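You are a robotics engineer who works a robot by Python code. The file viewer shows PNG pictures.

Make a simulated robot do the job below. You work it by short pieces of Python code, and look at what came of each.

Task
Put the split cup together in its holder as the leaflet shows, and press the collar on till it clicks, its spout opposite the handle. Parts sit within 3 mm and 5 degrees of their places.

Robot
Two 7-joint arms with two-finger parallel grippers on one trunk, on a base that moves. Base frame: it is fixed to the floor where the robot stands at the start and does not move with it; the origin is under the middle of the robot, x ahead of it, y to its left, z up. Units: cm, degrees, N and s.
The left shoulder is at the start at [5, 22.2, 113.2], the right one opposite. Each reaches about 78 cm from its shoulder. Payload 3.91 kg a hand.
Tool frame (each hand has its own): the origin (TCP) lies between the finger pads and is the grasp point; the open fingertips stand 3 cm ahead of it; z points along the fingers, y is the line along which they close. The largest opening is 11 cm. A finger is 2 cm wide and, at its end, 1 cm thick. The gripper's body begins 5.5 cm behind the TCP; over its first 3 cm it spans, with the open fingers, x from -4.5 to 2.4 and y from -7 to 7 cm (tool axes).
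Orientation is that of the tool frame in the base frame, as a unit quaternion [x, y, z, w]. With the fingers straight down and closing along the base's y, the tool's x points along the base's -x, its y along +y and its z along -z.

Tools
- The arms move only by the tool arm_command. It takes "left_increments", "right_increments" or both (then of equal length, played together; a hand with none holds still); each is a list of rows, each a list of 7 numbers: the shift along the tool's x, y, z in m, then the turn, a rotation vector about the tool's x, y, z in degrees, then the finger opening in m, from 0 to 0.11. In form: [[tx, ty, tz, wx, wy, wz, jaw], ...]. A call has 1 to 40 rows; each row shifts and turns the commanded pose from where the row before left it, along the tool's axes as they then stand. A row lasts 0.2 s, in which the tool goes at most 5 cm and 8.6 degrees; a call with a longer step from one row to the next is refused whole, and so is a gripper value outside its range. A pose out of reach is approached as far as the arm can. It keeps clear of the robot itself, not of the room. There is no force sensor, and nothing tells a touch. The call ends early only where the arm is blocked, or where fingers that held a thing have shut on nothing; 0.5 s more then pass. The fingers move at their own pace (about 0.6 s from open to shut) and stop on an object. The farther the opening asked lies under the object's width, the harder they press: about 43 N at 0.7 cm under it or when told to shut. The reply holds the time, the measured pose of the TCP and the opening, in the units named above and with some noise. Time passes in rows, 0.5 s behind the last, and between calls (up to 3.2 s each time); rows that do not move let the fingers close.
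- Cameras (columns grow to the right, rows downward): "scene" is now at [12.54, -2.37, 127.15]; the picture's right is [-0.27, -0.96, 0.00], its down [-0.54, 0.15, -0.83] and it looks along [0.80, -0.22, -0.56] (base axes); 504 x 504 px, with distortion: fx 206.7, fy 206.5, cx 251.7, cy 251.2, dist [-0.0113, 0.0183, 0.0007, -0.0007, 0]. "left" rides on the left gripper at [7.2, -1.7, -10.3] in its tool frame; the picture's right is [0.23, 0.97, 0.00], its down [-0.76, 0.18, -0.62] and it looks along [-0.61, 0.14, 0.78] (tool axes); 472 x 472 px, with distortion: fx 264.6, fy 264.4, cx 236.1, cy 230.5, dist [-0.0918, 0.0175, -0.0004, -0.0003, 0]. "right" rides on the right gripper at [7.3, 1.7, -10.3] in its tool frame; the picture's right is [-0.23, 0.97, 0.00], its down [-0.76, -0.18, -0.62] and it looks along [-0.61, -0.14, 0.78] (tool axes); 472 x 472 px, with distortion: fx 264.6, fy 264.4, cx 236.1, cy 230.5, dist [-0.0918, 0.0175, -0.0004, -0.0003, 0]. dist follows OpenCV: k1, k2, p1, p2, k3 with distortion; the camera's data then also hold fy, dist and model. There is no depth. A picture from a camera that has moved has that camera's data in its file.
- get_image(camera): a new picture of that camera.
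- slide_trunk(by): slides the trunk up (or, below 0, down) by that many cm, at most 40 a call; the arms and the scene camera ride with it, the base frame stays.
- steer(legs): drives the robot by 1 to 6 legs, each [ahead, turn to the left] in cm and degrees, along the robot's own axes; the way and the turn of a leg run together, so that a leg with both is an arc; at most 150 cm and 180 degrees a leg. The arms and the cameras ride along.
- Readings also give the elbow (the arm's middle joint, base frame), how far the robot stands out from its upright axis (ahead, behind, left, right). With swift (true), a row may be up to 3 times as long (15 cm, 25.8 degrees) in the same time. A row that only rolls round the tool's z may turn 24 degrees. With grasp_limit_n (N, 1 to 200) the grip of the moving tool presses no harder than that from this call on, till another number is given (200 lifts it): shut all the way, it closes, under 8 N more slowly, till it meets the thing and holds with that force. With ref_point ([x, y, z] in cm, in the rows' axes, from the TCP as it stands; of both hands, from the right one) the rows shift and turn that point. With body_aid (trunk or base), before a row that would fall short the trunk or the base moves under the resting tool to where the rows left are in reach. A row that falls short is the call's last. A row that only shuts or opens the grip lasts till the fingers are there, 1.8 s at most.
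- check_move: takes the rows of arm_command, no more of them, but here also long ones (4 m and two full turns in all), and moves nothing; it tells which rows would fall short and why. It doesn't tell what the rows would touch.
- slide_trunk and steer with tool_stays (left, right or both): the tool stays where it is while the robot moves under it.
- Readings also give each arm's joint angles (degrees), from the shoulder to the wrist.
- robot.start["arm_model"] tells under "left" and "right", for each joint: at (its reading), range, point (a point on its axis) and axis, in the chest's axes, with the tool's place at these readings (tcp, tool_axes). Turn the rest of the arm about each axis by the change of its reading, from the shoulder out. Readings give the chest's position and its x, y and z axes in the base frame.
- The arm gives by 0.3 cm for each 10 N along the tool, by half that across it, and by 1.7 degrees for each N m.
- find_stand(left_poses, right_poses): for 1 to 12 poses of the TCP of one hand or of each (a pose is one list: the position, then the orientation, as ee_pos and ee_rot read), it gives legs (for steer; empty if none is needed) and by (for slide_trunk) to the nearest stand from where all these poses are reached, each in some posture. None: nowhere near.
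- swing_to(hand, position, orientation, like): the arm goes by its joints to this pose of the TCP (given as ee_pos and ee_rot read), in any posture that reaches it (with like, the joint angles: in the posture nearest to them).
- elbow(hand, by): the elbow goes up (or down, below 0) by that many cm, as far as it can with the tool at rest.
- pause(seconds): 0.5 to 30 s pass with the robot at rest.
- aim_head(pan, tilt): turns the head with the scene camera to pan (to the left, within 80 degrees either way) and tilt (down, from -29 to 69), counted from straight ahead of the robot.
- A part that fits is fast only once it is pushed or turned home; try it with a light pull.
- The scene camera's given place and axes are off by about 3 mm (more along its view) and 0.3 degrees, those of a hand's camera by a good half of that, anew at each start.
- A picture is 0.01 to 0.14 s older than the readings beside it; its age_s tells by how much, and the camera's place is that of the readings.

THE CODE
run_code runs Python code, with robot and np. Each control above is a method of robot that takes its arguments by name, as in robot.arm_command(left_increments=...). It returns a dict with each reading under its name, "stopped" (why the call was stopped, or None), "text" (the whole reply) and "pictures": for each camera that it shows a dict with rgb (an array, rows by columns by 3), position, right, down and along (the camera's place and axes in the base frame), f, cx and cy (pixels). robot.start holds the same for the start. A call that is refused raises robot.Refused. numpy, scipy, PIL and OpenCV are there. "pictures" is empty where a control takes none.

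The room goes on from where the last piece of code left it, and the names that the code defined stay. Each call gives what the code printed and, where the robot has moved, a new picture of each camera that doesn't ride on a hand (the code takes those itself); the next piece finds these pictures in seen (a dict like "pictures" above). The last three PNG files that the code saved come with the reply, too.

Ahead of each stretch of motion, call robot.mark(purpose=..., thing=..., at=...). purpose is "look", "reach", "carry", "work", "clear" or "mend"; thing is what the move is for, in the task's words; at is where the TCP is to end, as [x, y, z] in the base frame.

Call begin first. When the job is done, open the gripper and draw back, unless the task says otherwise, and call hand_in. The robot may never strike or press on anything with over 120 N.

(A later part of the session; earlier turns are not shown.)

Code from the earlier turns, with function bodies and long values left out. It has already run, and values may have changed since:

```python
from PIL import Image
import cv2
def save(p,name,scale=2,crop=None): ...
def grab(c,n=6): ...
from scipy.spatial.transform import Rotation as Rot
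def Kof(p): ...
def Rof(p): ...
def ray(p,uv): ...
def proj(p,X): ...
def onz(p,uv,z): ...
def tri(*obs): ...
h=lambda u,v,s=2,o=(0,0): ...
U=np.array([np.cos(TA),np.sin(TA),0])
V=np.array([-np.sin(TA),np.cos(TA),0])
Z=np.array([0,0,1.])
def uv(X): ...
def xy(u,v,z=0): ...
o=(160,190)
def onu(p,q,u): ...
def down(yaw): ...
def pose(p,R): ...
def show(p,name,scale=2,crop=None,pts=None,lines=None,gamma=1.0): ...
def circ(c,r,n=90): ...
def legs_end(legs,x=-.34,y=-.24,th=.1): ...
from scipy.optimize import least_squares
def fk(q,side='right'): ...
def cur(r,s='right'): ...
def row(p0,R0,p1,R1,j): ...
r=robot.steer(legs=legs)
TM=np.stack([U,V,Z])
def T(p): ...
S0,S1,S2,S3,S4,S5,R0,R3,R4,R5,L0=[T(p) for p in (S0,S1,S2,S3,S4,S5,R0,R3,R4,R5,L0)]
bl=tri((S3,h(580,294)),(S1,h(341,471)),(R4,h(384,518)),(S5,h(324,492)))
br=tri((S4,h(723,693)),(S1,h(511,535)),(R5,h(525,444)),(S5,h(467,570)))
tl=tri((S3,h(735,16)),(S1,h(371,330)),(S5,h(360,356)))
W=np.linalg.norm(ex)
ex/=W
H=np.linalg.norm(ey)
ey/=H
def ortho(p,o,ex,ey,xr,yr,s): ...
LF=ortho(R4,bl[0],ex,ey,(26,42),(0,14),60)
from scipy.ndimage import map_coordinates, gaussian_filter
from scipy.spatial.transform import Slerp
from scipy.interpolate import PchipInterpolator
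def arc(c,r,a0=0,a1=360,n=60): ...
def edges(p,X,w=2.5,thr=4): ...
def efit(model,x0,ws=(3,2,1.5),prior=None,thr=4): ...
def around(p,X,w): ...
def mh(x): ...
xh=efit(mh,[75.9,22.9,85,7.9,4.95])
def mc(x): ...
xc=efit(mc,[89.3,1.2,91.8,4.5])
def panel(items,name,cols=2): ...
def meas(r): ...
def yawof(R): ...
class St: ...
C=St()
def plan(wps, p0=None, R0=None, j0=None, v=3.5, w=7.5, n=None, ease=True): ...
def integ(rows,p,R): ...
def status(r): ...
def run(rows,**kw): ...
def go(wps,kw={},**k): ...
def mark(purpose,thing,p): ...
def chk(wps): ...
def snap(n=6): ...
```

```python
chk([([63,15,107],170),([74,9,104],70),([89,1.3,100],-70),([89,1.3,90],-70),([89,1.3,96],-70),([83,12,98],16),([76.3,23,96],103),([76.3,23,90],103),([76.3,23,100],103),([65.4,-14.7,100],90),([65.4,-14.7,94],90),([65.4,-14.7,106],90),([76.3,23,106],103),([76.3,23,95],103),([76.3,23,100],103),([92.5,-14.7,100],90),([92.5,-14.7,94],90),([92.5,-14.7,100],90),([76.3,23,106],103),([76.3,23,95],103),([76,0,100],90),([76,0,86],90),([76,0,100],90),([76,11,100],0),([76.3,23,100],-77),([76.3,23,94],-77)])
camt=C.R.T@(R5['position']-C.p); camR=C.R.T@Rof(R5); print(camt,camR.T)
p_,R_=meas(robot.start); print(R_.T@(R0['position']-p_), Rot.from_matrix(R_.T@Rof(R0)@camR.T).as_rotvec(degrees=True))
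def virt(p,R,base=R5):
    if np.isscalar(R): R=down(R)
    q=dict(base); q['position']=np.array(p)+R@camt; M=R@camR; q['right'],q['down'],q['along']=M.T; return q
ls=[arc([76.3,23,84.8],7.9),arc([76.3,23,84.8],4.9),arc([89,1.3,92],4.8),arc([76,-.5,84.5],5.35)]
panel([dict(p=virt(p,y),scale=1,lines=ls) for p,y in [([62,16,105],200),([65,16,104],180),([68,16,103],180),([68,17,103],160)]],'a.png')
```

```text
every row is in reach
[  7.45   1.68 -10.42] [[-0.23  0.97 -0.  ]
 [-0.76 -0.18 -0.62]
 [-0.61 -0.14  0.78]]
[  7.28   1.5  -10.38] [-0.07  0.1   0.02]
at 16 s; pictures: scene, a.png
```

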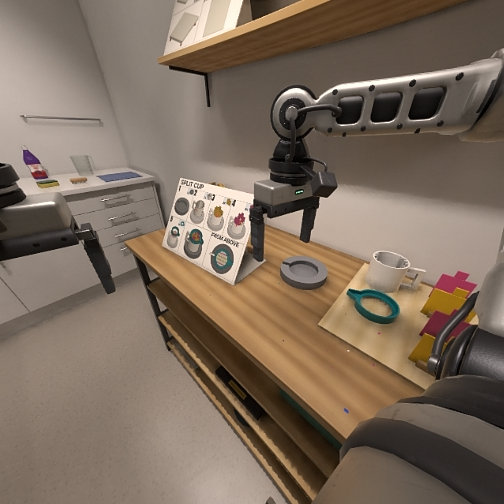

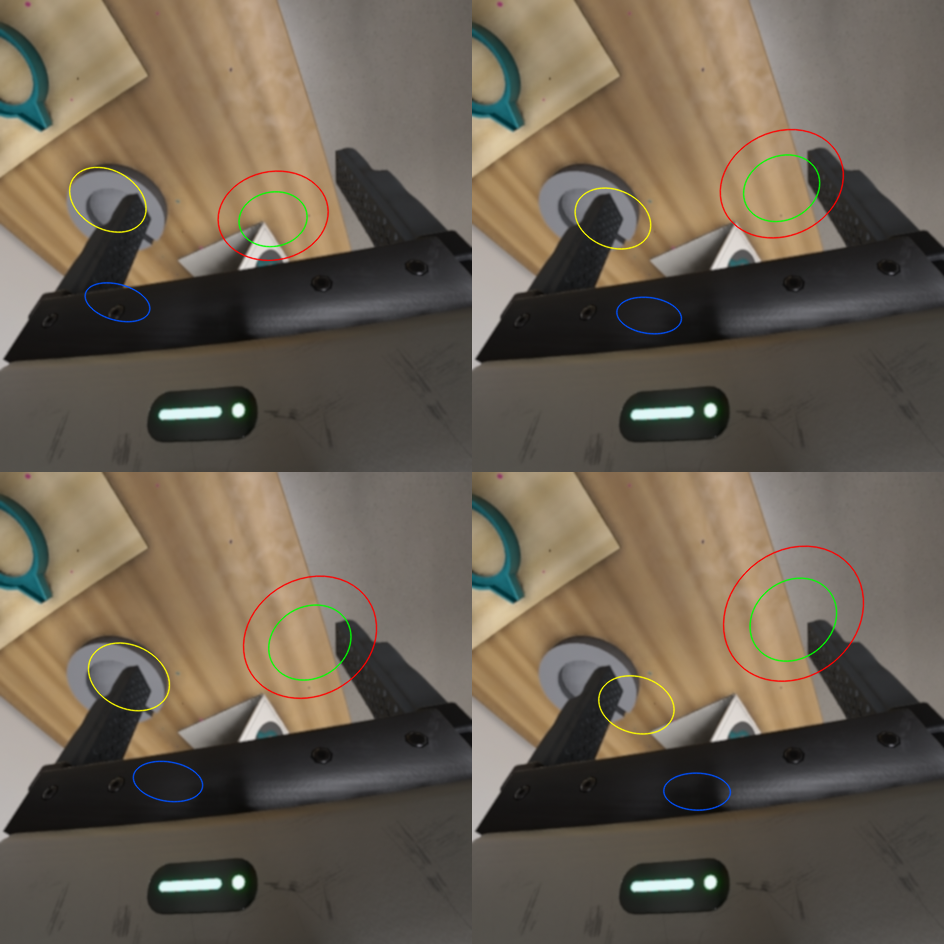

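```python
mark('reach','cup',[89,1.3,91])
r=go([([72,15,103],170,11)],w=8.3)
A1=snap(); show(A1,'a.png',2,lines=ls)
print(A1['Rt'].T@(A1['position']-A1['tcp']), C.R.T@(A1['position']-C.p))
for i in range(3):
    p=robot.get_image(camera='right')['pictures']['right']; print(p['position'].tolist(),p['along'].tolist())
```

```text
t 18.4 tcp [ 71.83  14.9  102.99] err [-0.17 -0.1  -0.01] yaw 170.07 roterr [0.22 0.13 0.07] gap 11.03 
 q [-16.8, 112.7, 11.2, 87.3, -67.8, 84.5, -91.1] elbow [ 64.66 -13.19 124.1 ] chest [ 14.03 -11.98 113.38] stopped None {"right joints allow a turn about the tool's z of": [290.0, -80.0]}
[  7.12   1.78 -10.45] [  7.24   1.61 -10.47]
[67.55, -0.22, 113.47] [0.4846, -0.3881, -0.784]
[67.55, -0.22, 113.47] [0.4846, -0.3881, -0.784]
[67.55, -0.22, 113.47] [0.4846, -0.3881, -0.784]
at 18 s; pictures: scene, a.png
```

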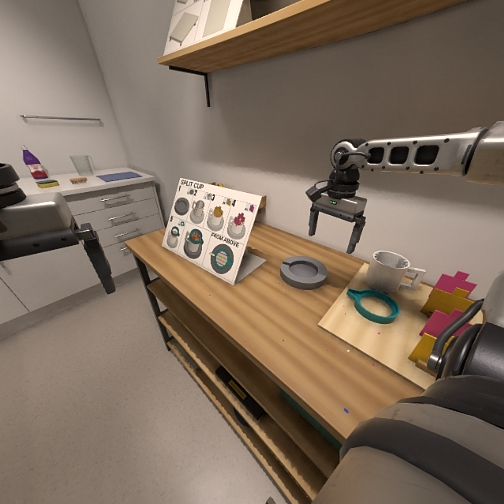

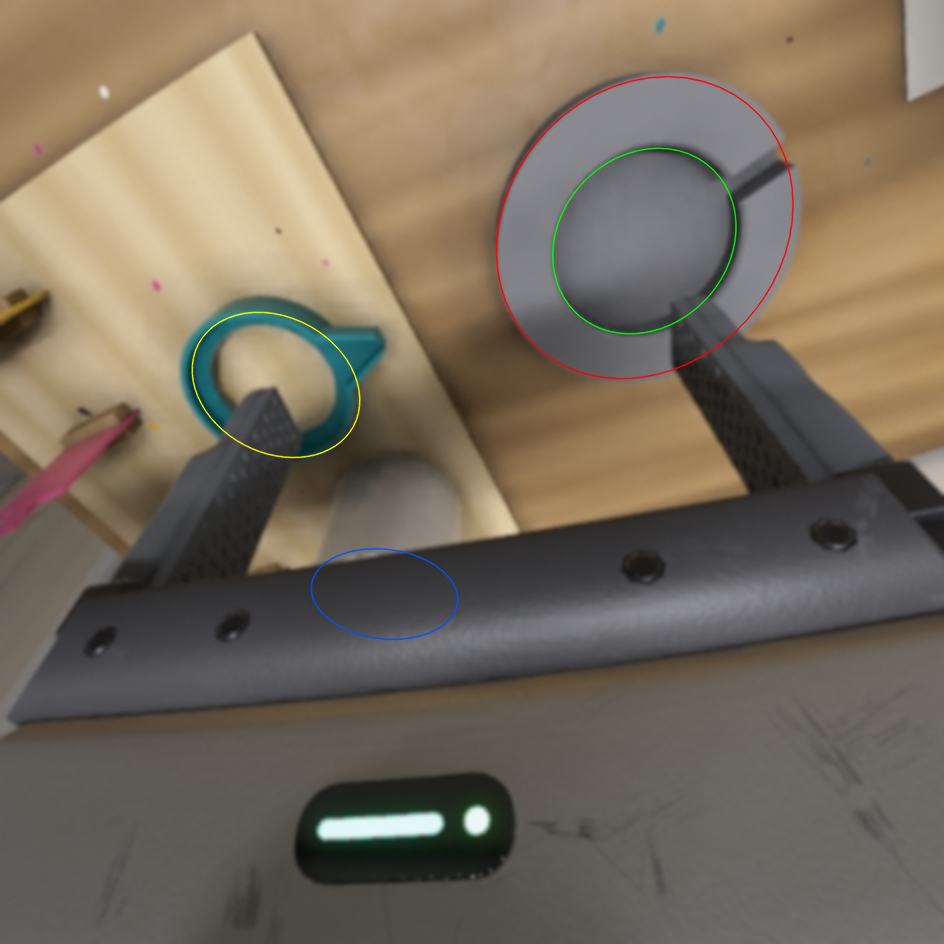

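```python
r=go([([79,8.5,101.5],50,11),([89,1.1,98.5],-70,11)],w=8.4)
A2=snap(); S6=T(grab('scene'))
show(A2,'a.png',2,lines=ls); show(A1,'b.png',5,(235,20,415,200))
print(A2['Rt'].T@(A2['position']-A2['tcp']), C.R.T@(A2['position']-C.p))
```

```text
t 25.0 tcp [88.99  1.   98.64] err [-0.01 -0.1   0.14] yaw -70.20 roterr [ 0.26 -0.   -0.2 ] gap 11.03 
 q [-16.1, 114.4, -23.8, 54.3, -45.4, 74.7, 103.6] elbow [ 64.59 -13.57 123.78] chest [ 14.04 -11.97 113.38] stopped None {"right joints allow a turn about the tool's z of": [100.0, -280.0]}
[  7.23   1.62 -10.4 ] [  7.36   1.71 -10.51]
at 25 s; pictures: scene, a.png, b.png
```

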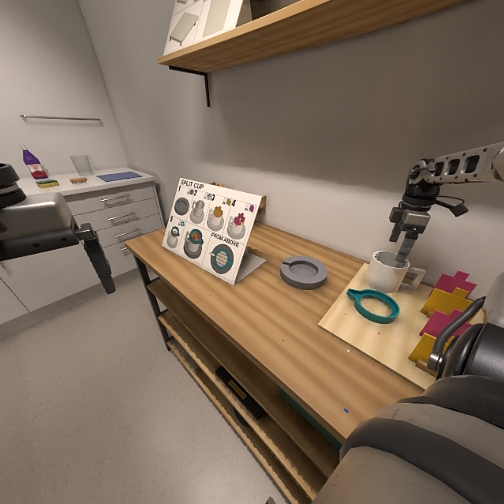

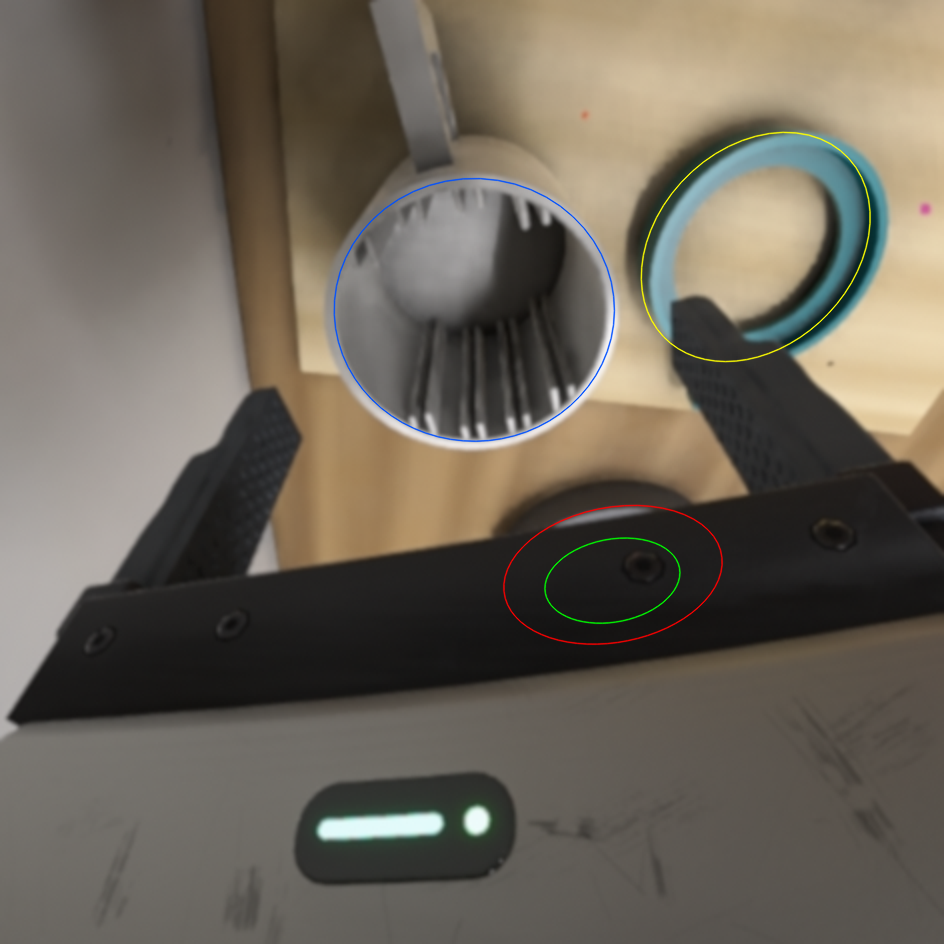

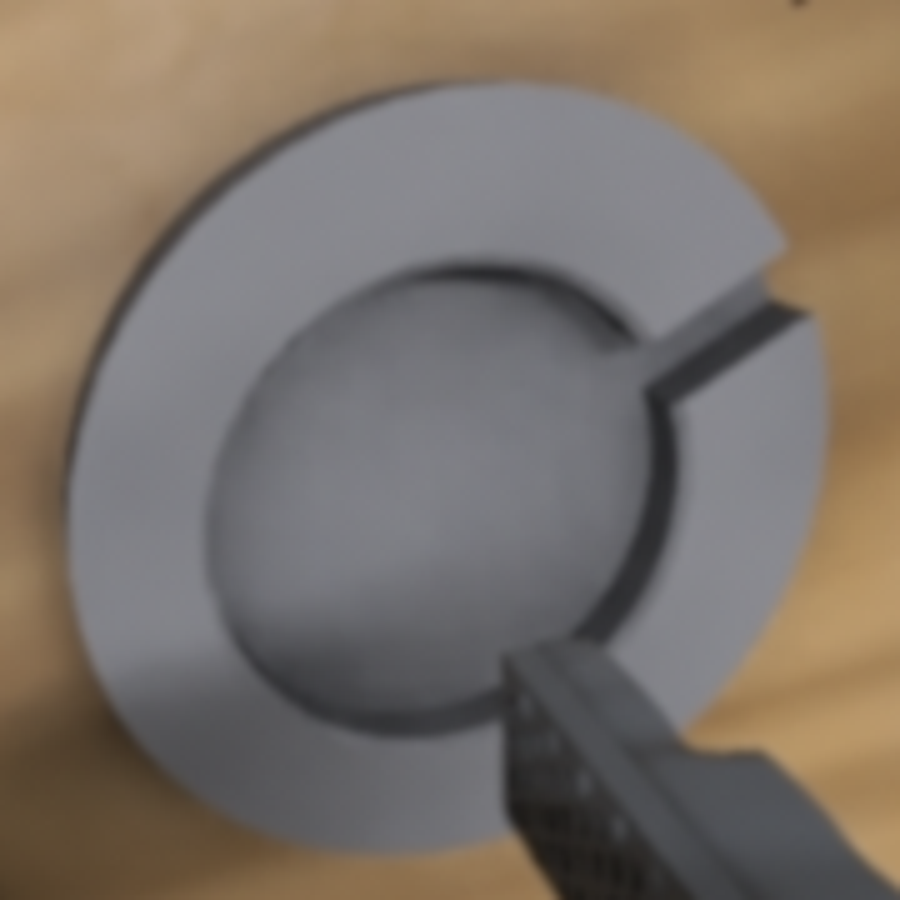

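```python
def blob(p,q,w=5):
    a=np.asarray(p['rgb'],float); q=np.array(q,float); c=np.round(q).astype(int)
    x0,x1,y0,y1=max(c[0]-w,0),min(c[0]+w+1,a.shape[1]),max(c[1]-w,0),min(c[1]+w+1,a.shape[0])
    Y,X=np.mgrid[y0:y1,x0:x1]; D=a[y0:y1,x0:x1].reshape(-1,3); X=X.ravel();Y=Y.ravel()
    def f(t):
        g=np.exp(-((X-t[0])**2+(Y-t[1])**2)/(2*t[2]**2)); B=np.c_[g,np.ones_like(g),X-q[0],Y-q[1]]
        return (D-B@np.linalg.lstsq(B,D,rcond=None)[0]).ravel()
    return least_squares(f,[q[0],q[1],1.6],bounds=([q[0]-3,q[1]-3,.6],[q[0]+3,q[1]+3,w])).x[:2]
VW={'R0':R0,'R5':R5,'A1':A1,'A2':A2}
OBS={'pinkB':{'R0':(623,489),'R5':(55,8),'A1':(156,286),'A2':(925,209)},'darkB':{'R5':(156,157),'A1':(278,231),'A2':(830,363)},'spinkB':{'R5':(143,199),'A1':(325,263)},'pinkT':{'R0':(628,404),'A1':(38,149)},'tealT':{'R5':(355,402),'A1':(660,24)},'brownT':{'R5':(366,463),'A1':(789,40)},'darkT':{'R0':(871,325),'R5':(461,139)},'orangeB':{'A2':(584,115)},'whiteT':{'A1':(104,92)},'bluT':{'A1':(868,162)},'yelB':{'A1':(155,426)}}
OBS={k:{v:blob(VW[v],h(*q)) for v,q in d.items()} for k,d in OBS.items()}
def corr(p,e,d=np.zeros(6)):
    # e: mount error in tool axes (cm, deg); d: pose error in table axes
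    q=dict(p); M=Rof(p); Rt=M@camR.T
    q['position']=p['position']+Rt@e[:3]+d[:3]
    M=Rot.from_rotvec(d[3:],degrees=True).as_matrix()@Rt@Rot.from_rotvec(e[3:],degrees=True).as_matrix()@camR
    q['right'],q['down'],q['along']=M.T; return q
panel([dict(p=R5,scale=8,crop=(95,180,160,260),gamma=.5),dict(p=R5,scale=8,crop=(325,135,390,215),gamma=.5)],'a.png')
show(A2,'b.png',6,(150,70,320,235))
for k,d in OBS.items():
    if len(d)>1: print(k,tri(*[(VW[v],q) for v,q in d.items()]))
```

```text
pinkB (array([67.51, -3.89, 82.94]), [array([-0.1,  0. ]), array([0.9, 0.4]), array([0.4, 0.6]), array([ 0.9, -0.3])])
darkB (array([68.03,  4.75, 82.91]), [array([0.8, 0.5]), array([0.1, 0.8]), array([ 0.6, -0.3])])
spinkB (array([70.63,  6.23, 82.99]), [array([0.6, 0.2]), array([-0.3,  0.6])])
pinkT (array([58.57, -5.61, 81.71]), [array([ 0.5, -0.6]), array([0. , 1.3])])
tealT (array([67.07, 26.63, 82.21]), [array([0.5, 0.4]), array([-0.9,  0.8])])
brownT (array([69.96, 32.18, 82.15]), [array([1.4, 1.8]), array([-4.4,  2.7])])
darkT (array([50.14, 12.95, 82.2 ]), [array([-0.4,  0.4]), array([ 0.6, -0. ])])
at 25 s; pictures: a.png, b.png
```

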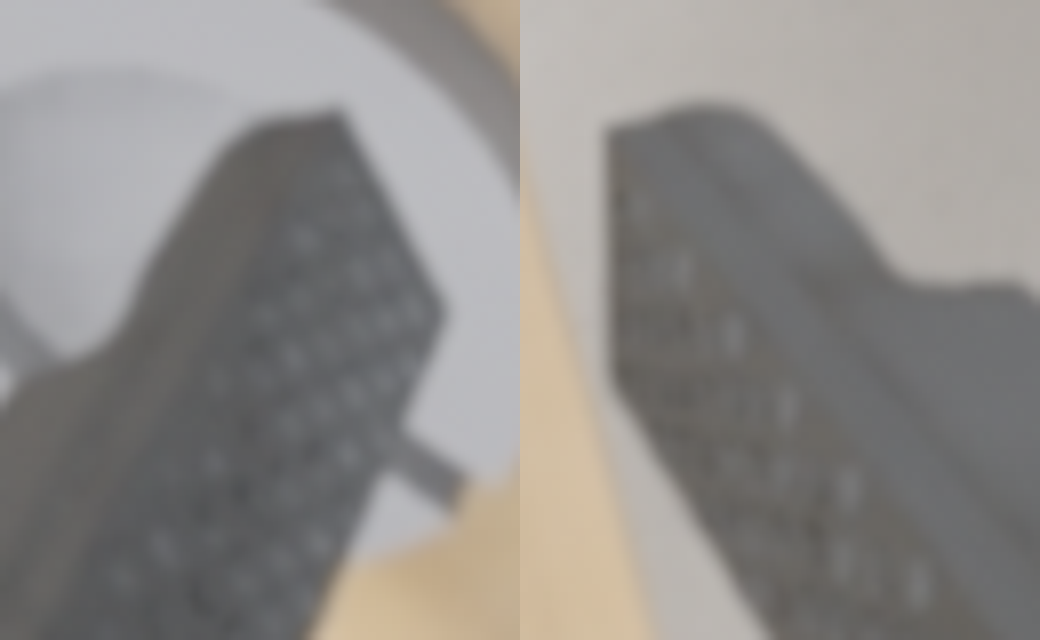

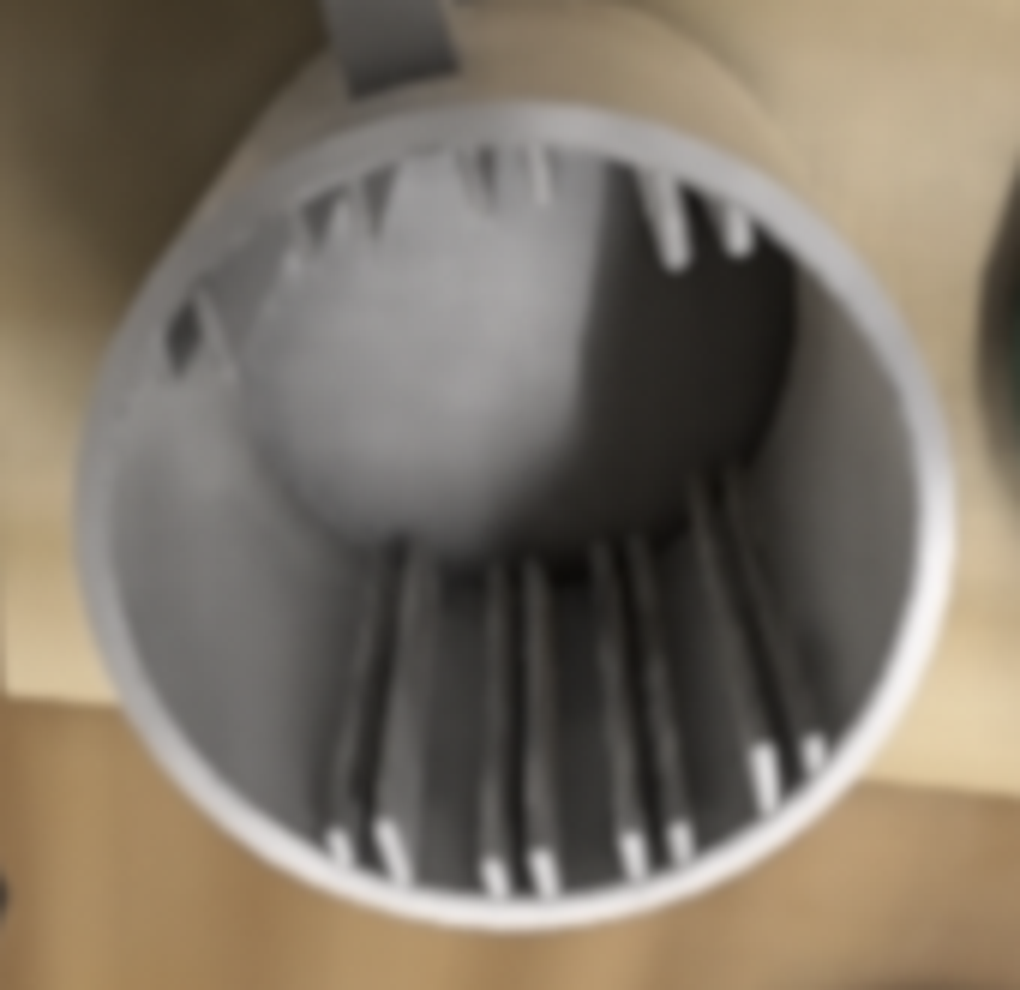

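```python
camt=np.array([7.25,1.69,-10.35]); al=np.array([0,0,-1.])-camt; al/=np.linalg.norm(al); rt=np.array([-1.69,7.25,0]); rt/=np.linalg.norm(rt); camR=np.stack([rt,np.cross(al,rt),al],1)
for p,(p_,R_) in [(R0,meas(robot.start)),(A1,(A1['tcp'],A1['Rt'])),(A2,(A2['tcp'],A2['Rt']))]:
    print(Rot.from_matrix(R_.T@Rof(p)@camR.T).as_rotvec(degrees=True))
def tool_of(p): Rt=Rof(p)@camR.T; return p['position']-Rt@camt,Rt
for p in (A1,A2):
    a,b=tool_of(p); print('tool from cam',a,a-p['cmd'][0],Rot.from_matrix(b@p['cmd'][1].T).as_rotvec(degrees=True))
def intool(p,e):
    q=dict(p); q['position']=camt.copy(); q['right'],q['down'],q['along']=camR.T; return corr(q,e)
FO=np.array([h(341,103,8,(95,180)),h(448,314,8,(95,180)),h(87,128,8,(325,135)),h(91,388,8,(325,135))])
q=intool(R5,np.zeros(6))
for f,y in zip(FO,[-5.5,-5.5,5.5,5.5]):
    d=ray(q,f); print(q['position']+d*(y-q['position'][1])/d[1], onz(q,f,3))
def seg(a,b,n=15): return np.linspace(a,b,n)
def mf(x):
    L=[]
    for p in (R0,R5,A2):
        q=intool(p,np.r_[x[:3],0,0,0])
        for y in (-5.5,5.5): L+=[(q,seg([-.75,y,3],[.75,y,3])),(q,seg([-x[3],y,2.5],[-x[3],y,-1.5]))]
    return L
xf=efit(mf,[0,0,0,1],prior=lambda x:[(x[3]-1)*100])
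OBS.pop('brownT',None)
def BA(VW,OBS,fing=None):
    vs=list(VW); ks=[k for k in OBS if len(OBS[k])>1]
    X0=np.array([tri(*[(VW[v],q) for v,q in OBS[k].items()])[0][:2] for k in ks])
    def un(x): return x[:6],x[6:8],x[8:8+6*len(vs)].reshape(-1,6),x[8+6*len(vs):].reshape(-1,2)
    def res(x):
        e,z,D,X=un(x); cs={v:corr(VW[v],e,D[i]) for i,v in enumerate(vs)}; r=[e/.2,(D/np.array([.05]*3+[.07]*3)).ravel()]
        if fing is not None: r.append((e[:3]-fing)/.04)
        for k,xx in zip(ks,X):
            for v,q in OBS[k].items(): r.append((proj(cs[v],[*xx,z[0] if k[-1]=='T' else z[1]])-q)/.25)
        return np.concatenate(r)
    s=least_squares(res,np.r_[np.zeros(6),82,82.6,np.zeros(6*len(vs)),X0.ravel()]); e,z,D,X=un(s.x)
    sd=np.sqrt(np.diag(np.linalg.inv(s.jac.T@s.jac)))
    print('e',e,'sd',sd[:8],'z',z,'cost',s.cost*2,len(s.fun)-len(s.x)); print(D)
    return e,z,dict(zip(vs,D)),dict(zip(ks,X))
E0=BA(VW,OBS); E1=BA(VW,OBS,xf[:3])
```

```text
[-0.11  0.01 -0.01]
[ 0.16 -0.02  0.14]
[ 0.06  0.11 -0.05]
tool from cam [ 71.97  14.92 103.1 ] [-0.03 -0.08  0.1 ] [ 0.06  0.14 -0.07]
tool from cam [89.06  1.02 98.68] [ 0.06 -0.08  0.18] [ 0.17 -0.1  -0.16]
[ 1.18 -5.5   2.6 ] [ 0.99 -5.72  3.  ]
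[-0.69 -5.5   2.56] [-0.97 -5.75  3.  ]
[1.17 5.5  2.59] [0.97 5.62 3.  ]
[-0.74  5.5   2.56] [-1.02  5.63  3.  ]
fit [-3.085, 1.341, 4.918, 1.0] n 67 mad 0.06
e [-0.17  0.2  -0.    0.26  0.1  -0.1 ] sd [0.08 0.08 0.2  0.1  0.11 0.09 0.22 0.21] z [81.82 82.97] cost 31.37649833960696 16
[[ 0.01  0.01 -0.02 -0.04 -0.03  0.02]
 [-0.02  0.02  0.   -0.    0.03 -0.01]
 [ 0.   -0.01 -0.   -0.01  0.02  0.01]
 [ 0.01 -0.01  0.02 -0.01  0.   -0.  ]]
e [-2.47  1.04  4.73  0.79  2.23  0.17] sd [0.04 0.04 0.04 0.08 0.09 0.09 0.09 0.08] z [77.25 78.48] cost 1928.9889450051405 19
[[-0.06  0.16  0.26  0.4  -0.16  0.23]
 [ 0.33 -0.1  -0.14  0.1  -0.35 -0.23]
 [-0.54  0.08 -0.1   0.19  0.53 -0.1 ]
 [ 0.27 -0.13 -0.03 -0.07 -0.26  0.07]]
at 25 s; pictures: none, as the robot has not moved
```

```python
def BA(VW,OBS):
    vs=list(VW); ks=[k for k in OBS if len(OBS[k])>1]
    X0=np.array([tri(*[(VW[v],q) for v,q in OBS[k].items()])[0][:2] for k in ks])
    def un(x): return x[:6],x[6:10],x[10:10+6*len(vs)].reshape(-1,6),x[10+6*len(vs):].reshape(-1,2)
    def res(x):
        e,z,D,X=un(x); cs={v:corr(VW[v],e,D[i]) for i,v in enumerate(vs)}; r=[e/.17,(D/np.array([.07]*3+[.08]*3)).ravel()]
        g,w=z[2:]; r.append((proj(intool(R5,e),[[w,-g,3],[-w,-g,3],[w,g,3],[-w,g,3]])-FO).ravel()/.6)
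        for k,xx in zip(ks,X):
            for v,q in OBS[k].items(): r.append((proj(cs[v],[*xx,z[0] if k[-1]=='T' else z[1]])-q)/.3)
        return np.concatenate(r)
    s=least_squares(res,np.r_[np.zeros(6),82,82.6,5.65,1,np.zeros(6*len(vs)),X0.ravel()],loss='soft_l1',f_scale=2); e,z,D,X=un(s.x)
    sd=np.sqrt(np.diag(np.linalg.inv(s.jac.T@s.jac)))
    print('e',e,'sd',sd[:10],'z',z,'cost',s.cost*2,len(s.fun)-len(s.x)); print(D)
    return e,z,dict(zip(vs,D)),dict(zip(ks,X))
E,zz,DV,XD=BA(VW,OBS)
cA1,cA2,cR5=[corr(VW[k],E,DV[k]) for k in ('A1','A2','R5')]
def dirv(a): a=np.radians(a); return np.array([np.cos(a),np.sin(a),0])
def mh(x):
    c=x[:3]; d=dirv(x[5]); n=dirv(x[5]+90)
    L=[(cA1,arc(c,x[3],60,92,15)),(cA1,arc(c,x[3],112,385)),(cA1,arc(c,x[4],45,88,15)),(cA1,arc(c,x[4],120,170,15)),(cA1,arc(c,x[4],-40,10,15))]
    L+=[(cA1,seg(c+5.4*d+s*x[6]*n,c+7.6*d+s*x[6]*n)) for s in (1,-1)]
    L+=[(cR5,arc(c,x[3],130,380)),(cR5,arc(c,x[4],-60,10,20)),(cA2,arc(c,x[3],275,315,15))]
    return L
xh=efit(mh,[76.2,23,85,8,4.95,103,.7])
def mc(x,p=cA2,z=92.3):
    c=np.array([x[0],x[1],z]); return [(p,arc(c,x[2],n=90)),(p,arc(c,x[3],n=90))]
xc=efit(mc,[89,1.3,4.9,4.55],ws=(2.5,2,1.5))
panel([dict(p=p,scale=3,crop=around(p,xh[:3],88),lines=[X for q,X in mh(xh) if q is p]) for p in (cA1,cR5,cA2)]+[dict(p=cA2,scale=3,crop=around(cA2,[89,1,92],88),lines=[X for q,X in mc(xc)]+[arc([*xc[:2],zz[1]],xc[2])])],'a.png')
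Image.fromarray(ortho(cA2,np.array([*xc[:2],92.3]),dirv(-160),dirv(-70),(-6,6),(-6,10),60)).save('b.png')
```

```text
e [-0.07  0.07  0.12  0.13  0.03 -0.09] sd [0.07 0.04 0.11 0.1  0.12 0.09 0.14 0.12 0.05 0.02] z [81.7  82.82  5.63  0.98] cost 23.738528736776253 22
[[ 0.02  0.01 -0.04 -0.05 -0.03  0.01]
 [-0.06  0.03  0.02  0.01  0.04 -0.  ]
 [ 0.04 -0.01 -0.   -0.01 -0.01  0.01]
 [-0.01 -0.03  0.02 -0.01  0.02  0.01]]
fit [76.426, 23.142, 84.907, 8.04, 4.928, 105.703, 0.689] n 234 mad 0.164
fit [89.032, 1.275, 4.946, 4.529] n 172 mad 0.201
at 25 s; pictures: a.png, b.png
```

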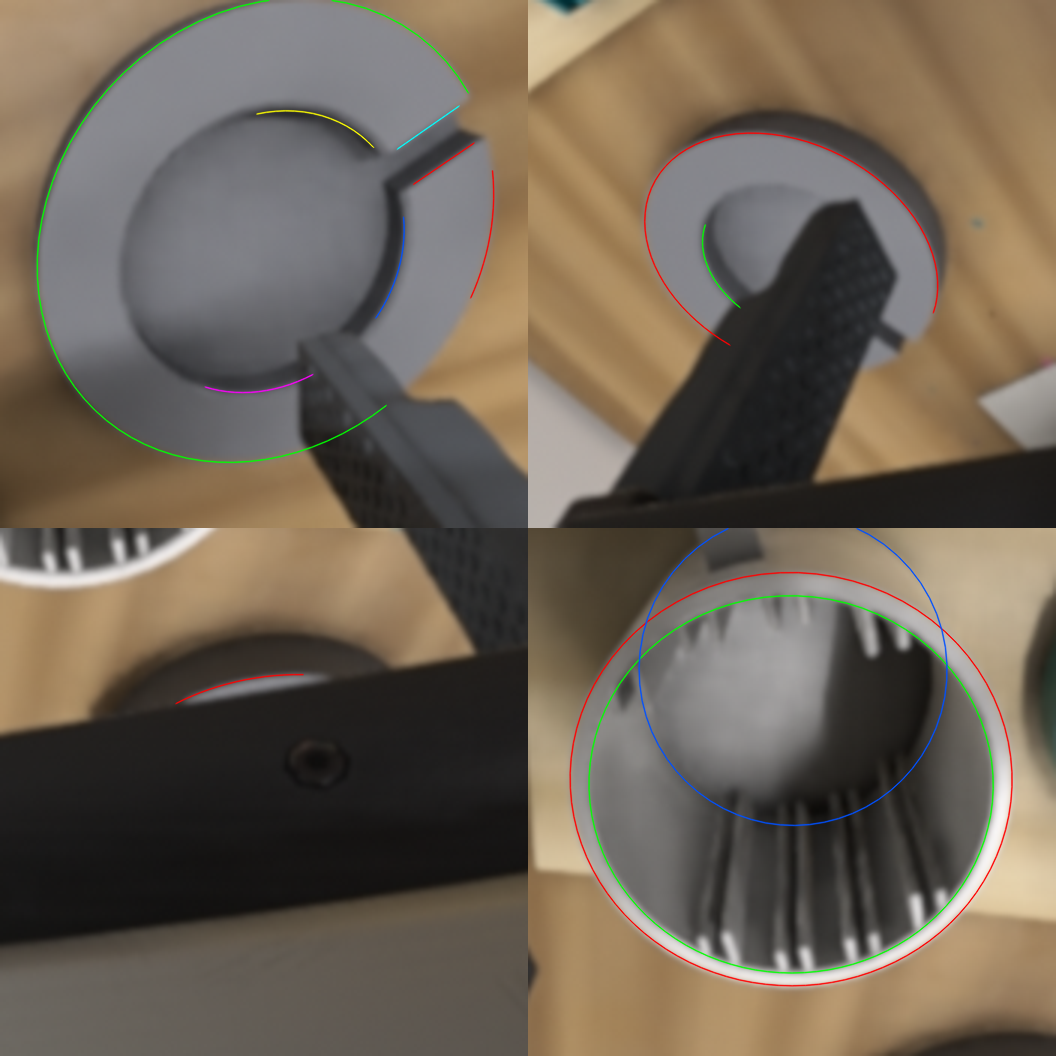

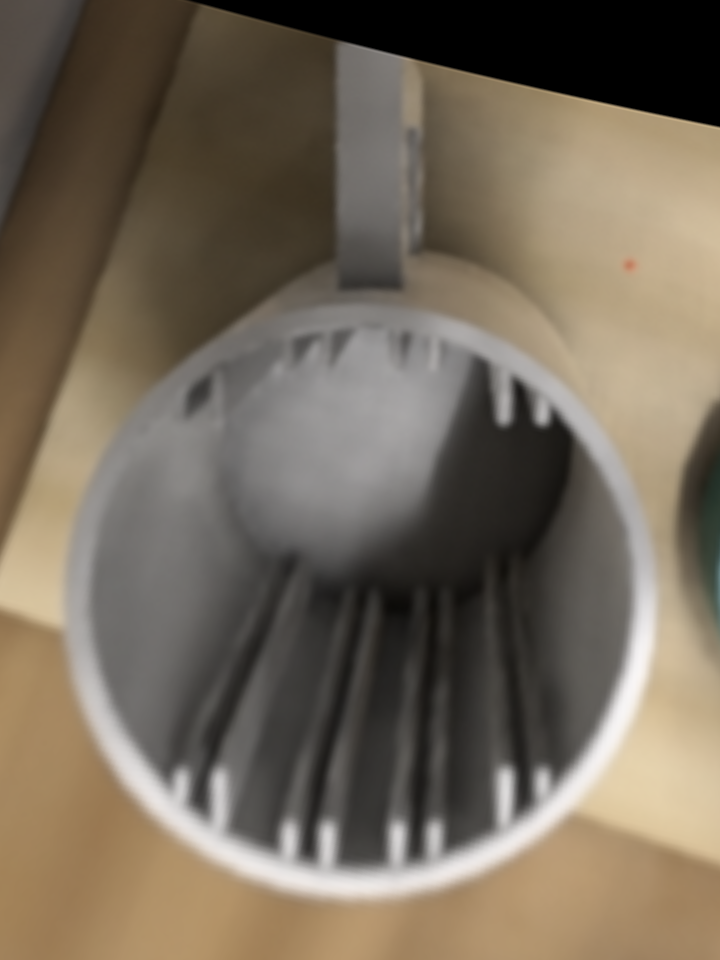

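```python
mark('reach','cup',[88.97,1.35,90.3])
rows=plan([([88.97,1.35,90.3],-69.9,11)],v=2.2)+[[0,0,0,0,0,0,0.11],[0,0,0,0,0,0,0.085]]
r=run(rows,grasp_limit_n=25)
A3=snap(); cA3=corr(A3,E); show(A3,'a.png',2); print(tool_of(A3)[0])
```

```text
t 27.7 tcp [88.97  1.44 90.35] err [0.   0.09 0.05] yaw -70.04 roterr [ 0.2  -0.1  -0.14] gap 8.59 
 q [-30.0, 107.9, -14.9, 53.9, -46.8, 65.9, 104.0] elbow [ 65.67 -12.48 120.04] chest [ 14.03 -11.98 113.38] stopped None {"right joints allow a turn about the tool's z of": [100.0, -280.0]}
[89.04  1.29 90.45]
at 28 s; pictures: scene, a.png
```

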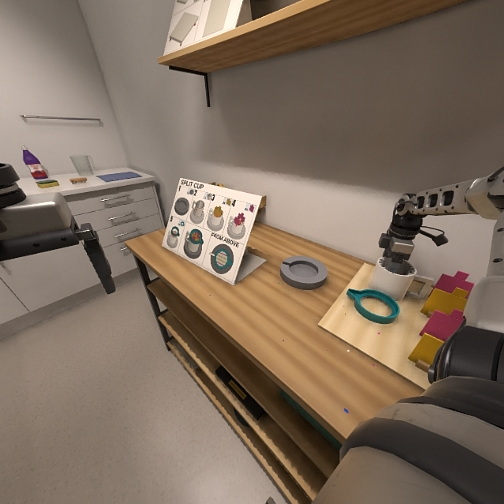

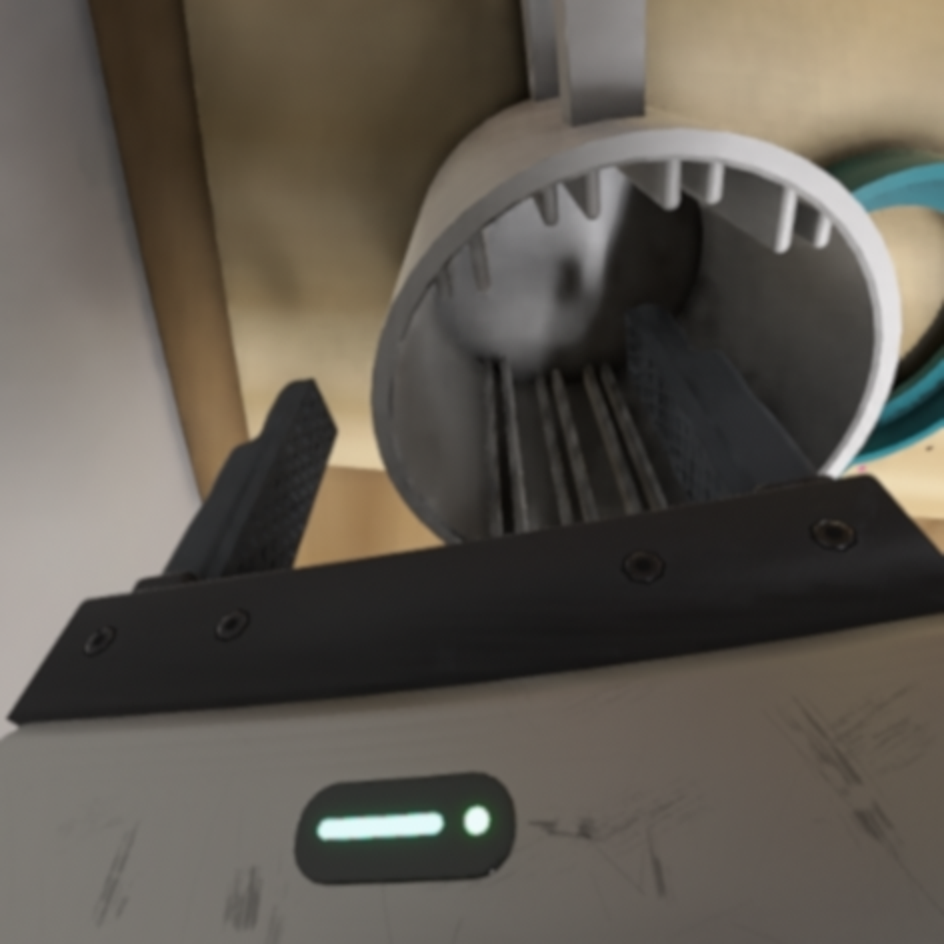

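```python
print(np.array(rows).round(4).tolist()); print(r['text'])
S7=T(grab('scene')); A3b=snap()
print(np.abs(A3b['rgb']-A3['rgb']).mean())
panel([dict(p=S6,scale=5,crop=(340,200,445,340)),dict(p=S7,scale=5,crop=(340,200,445,340))],'a.png')
pts=np.array([h(373,400),h(395,300),h(480,200),h(580,148),h(690,128),h(810,160),h(880,245),h(901,320),h(880,420),h(840,472),h(400,485),h(440,535)])
def rimres(x,p,pts,R):
    n=Rot.from_rotvec([x[3],x[4],0],degrees=True).apply([0,0,1.]); d=ray(p,pts); X=p['position']+d*(((x[:3]-p['position'])@n)/(d@n))[:,None]
    return np.linalg.norm(X-x[:3],axis=1)-R
s=least_squares(rimres,[86.5,0.3,92.6,0,0],args=(cA3,pts,4.83)); print(s.x,s.fun)
show(cA3,'b.png',2,gamma=.6,lines=[arc(s.x[:3],4.83),arc([*s.x[:2],82.8],4.83)],pts=[[*XD['darkB'],82.82],[*XD['spinkB'],82.82]])
```

```text
[[-0.0002, -0.0001, 0.0082, 0.0, 0.0, -0.01, 0.11], [-0.0004, -0.0001, 0.0146, 0.0, 0.0, -0.0178, 0.11], [-0.0005, -0.0001, 0.0182, 0.0, 0.0, -0.0222, 0.11], [-0.0005, -0.0001, 0.0182, 0.0, 0.0, -0.0222, 0.11], [-0.0004, -0.0001, 0.0146, 0.0, 0.0, -0.0178, 0.11], [-0.0002, -0.0001, 0.0082, 0.0, 0.0, -0.01, 0.11], [0.0, 0.0, 0.0, 0.0, 0.0, 0.0, 0.11], [0.0, 0.0, 0.0, 0.0, 0.0, 0.0, 0.085]]
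time_s: 27.7
left_ee_pos: [25.11, 22.21, 110.85]
left_ee_rot: [-0.512, 0.859, 0.001, 0.0]
left_finger_gap: 11.0
left_joint angles: [105.9, 21.3, -77.9, 94.9, -73.1, 106.0, -102.4]
left_elbow: [-1.74, 27.93, 121.67]
right_ee_pos: [86.12, -22.39, 90.35]
right_ee_rot: [0.734, -0.679, 0.0, -0.002]
right_finger_gap: 8.59
right_joint angles: [-30.0, 107.9, -14.9, 53.9, -46.8, 65.9, 104.0]
right_elbow: [59.95, -29.58, 120.04]
right joints allow a turn about the tool's z of: [100.0, -280.0]
trunk travel left (down, up): [-37.4, 10.8]
robot x, y, heading: [10.09, -15.55, 61.7]
stands out: [44.5, 29.3, 37.4, 76.1]
chest position: [10.32, -15.29, 113.38]
chest axes: [[0.4755, 0.8797, 0.0], [-0.8797, 0.4755, 0.0], [0.0, 0.0, 1.0]]
head pan, tilt: [-35.0, 31.9]
0.4197603458457021
[86.21 -0.91 92.49  0.17  0.79] [ 0.01  0.02 -0.01 -0.03  0.02  0.04 -0.06 -0.01  0.07 -0.05 -0.04  0.03]
at 28 s; pictures: a.png, b.png
```

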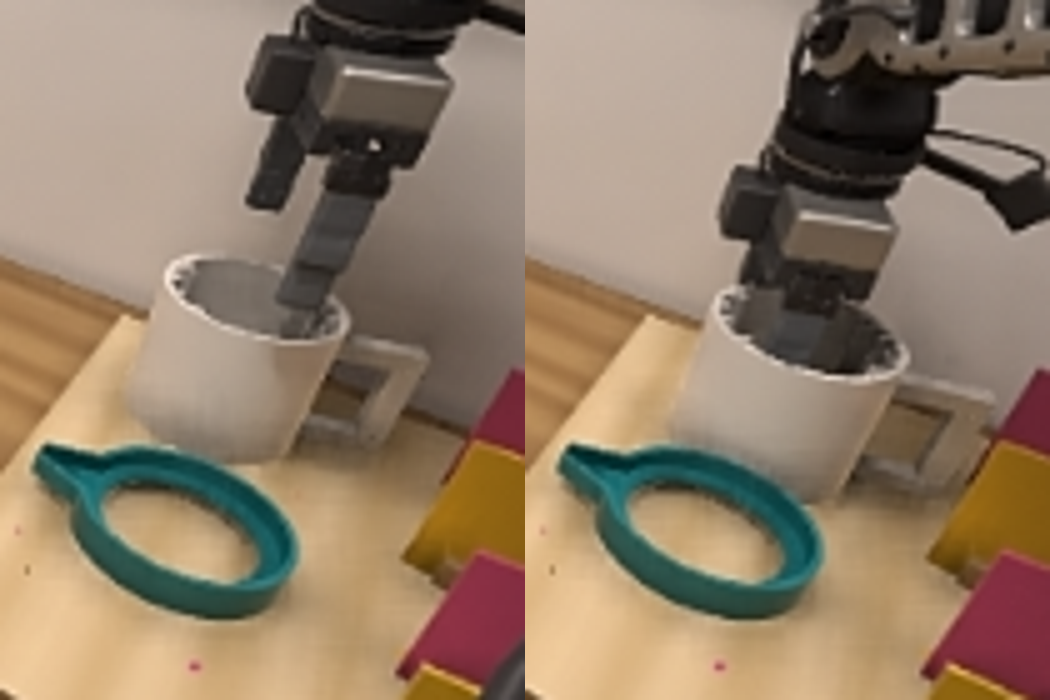

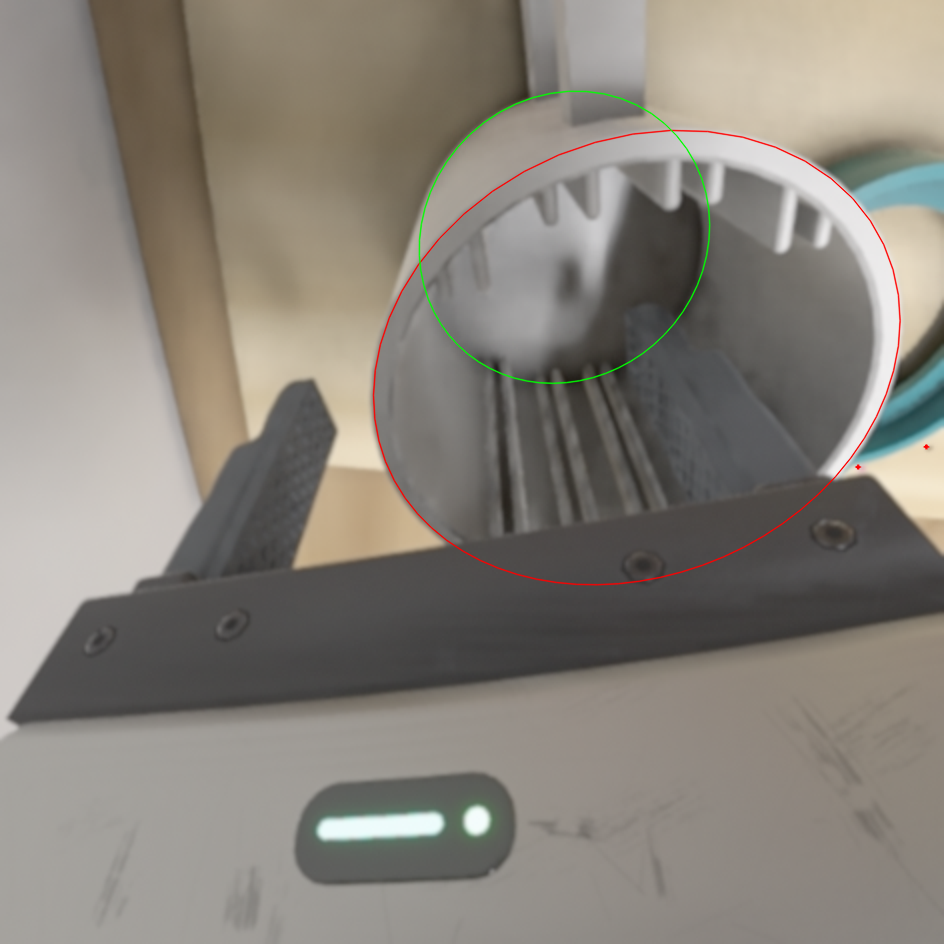

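```python
def mc3(x):
    c=x[:3]; return [(cA3,arc(c,4.83,165,385,80)),(cA3,arc(c,x[3],165,360,80)),(cA3,arc([c[0],c[1],x[4]],4.83,285,350,20))]
x3=efit(mc3,[86.2,-.9,92.5,4.43,82.8],ws=(4,2,1.5))
Image.fromarray(ortho(cA3,x3[:3],dirv(-175),dirv(-85),(-6,6),(-6,9),70)).save('a.png')
show(cA3,'b.png',5,(200,0,430,170))
```

```text
fit [86.25, -0.935, 92.539, 4.416, 83.319] n 159 mad 0.468
at 28 s; pictures: a.png, b.png
```

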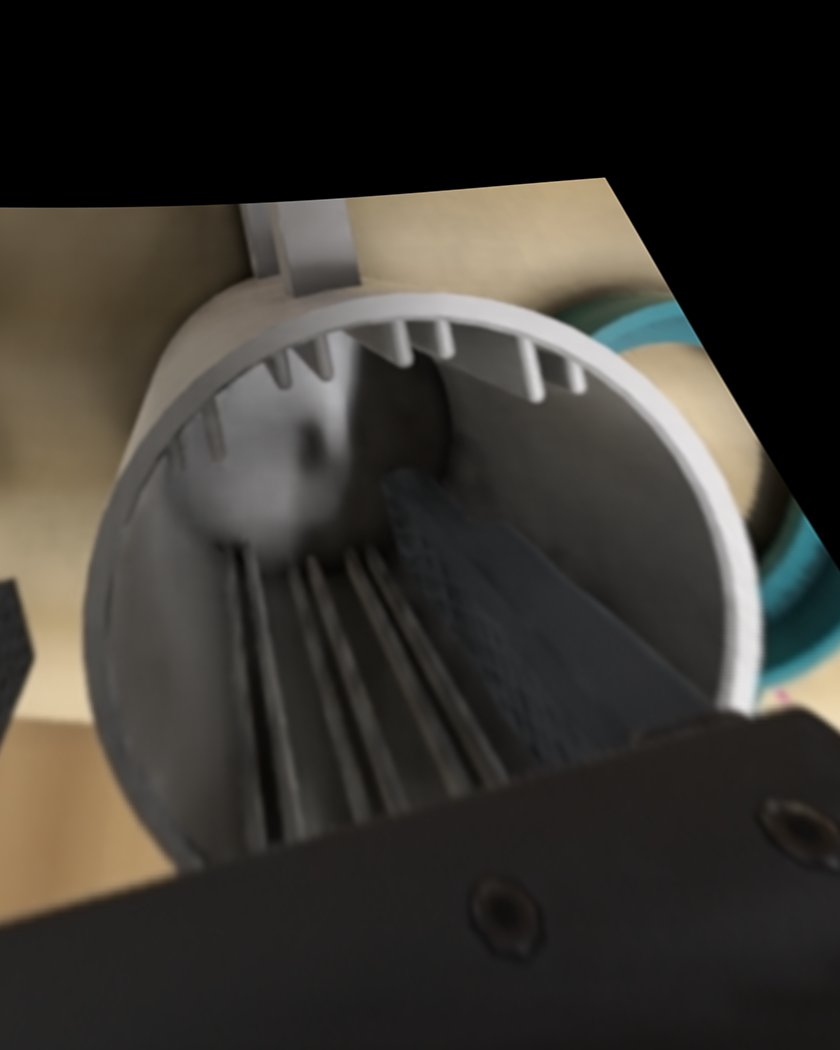

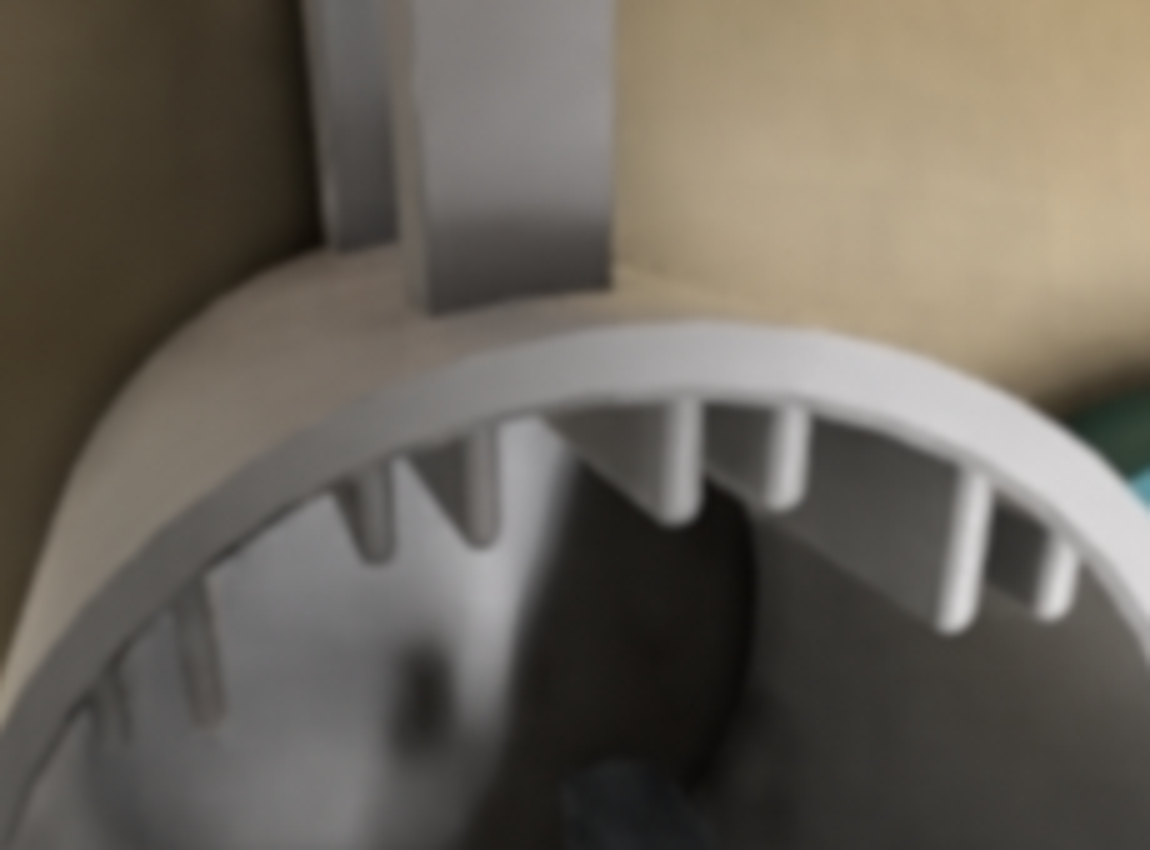

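```python
mark('mend','cup',[90.6,0.33,90.3])
rows=plan([([90.6,0.33,90.3],-74.5,4)],n=4)+[[0,0,0,0,0,0,0.0]]
r=run(rows)
A4=snap(); cA4=corr(A4,E); show(A4,'a.png',2); print(tool_of(A4)[0])
```

```text
t 31.0 tcp [90.37  0.41 90.3 ] err [-0.23  0.08  0.  ] yaw -74.82 roterr [ 0.21  0.14 -0.32] gap 0.45 
 q [-36.9, 107.0, -9.7, 47.5, -44.5, 68.0, 104.5] elbow [ 65.92 -11.81 118.68] chest [ 14.03 -11.98 113.38] stopped None {"right joints allow a turn about the tool's z of": [80.0, -280.0]}
[90.53  0.25 90.39]
at 31 s; pictures: scene, a.png
```

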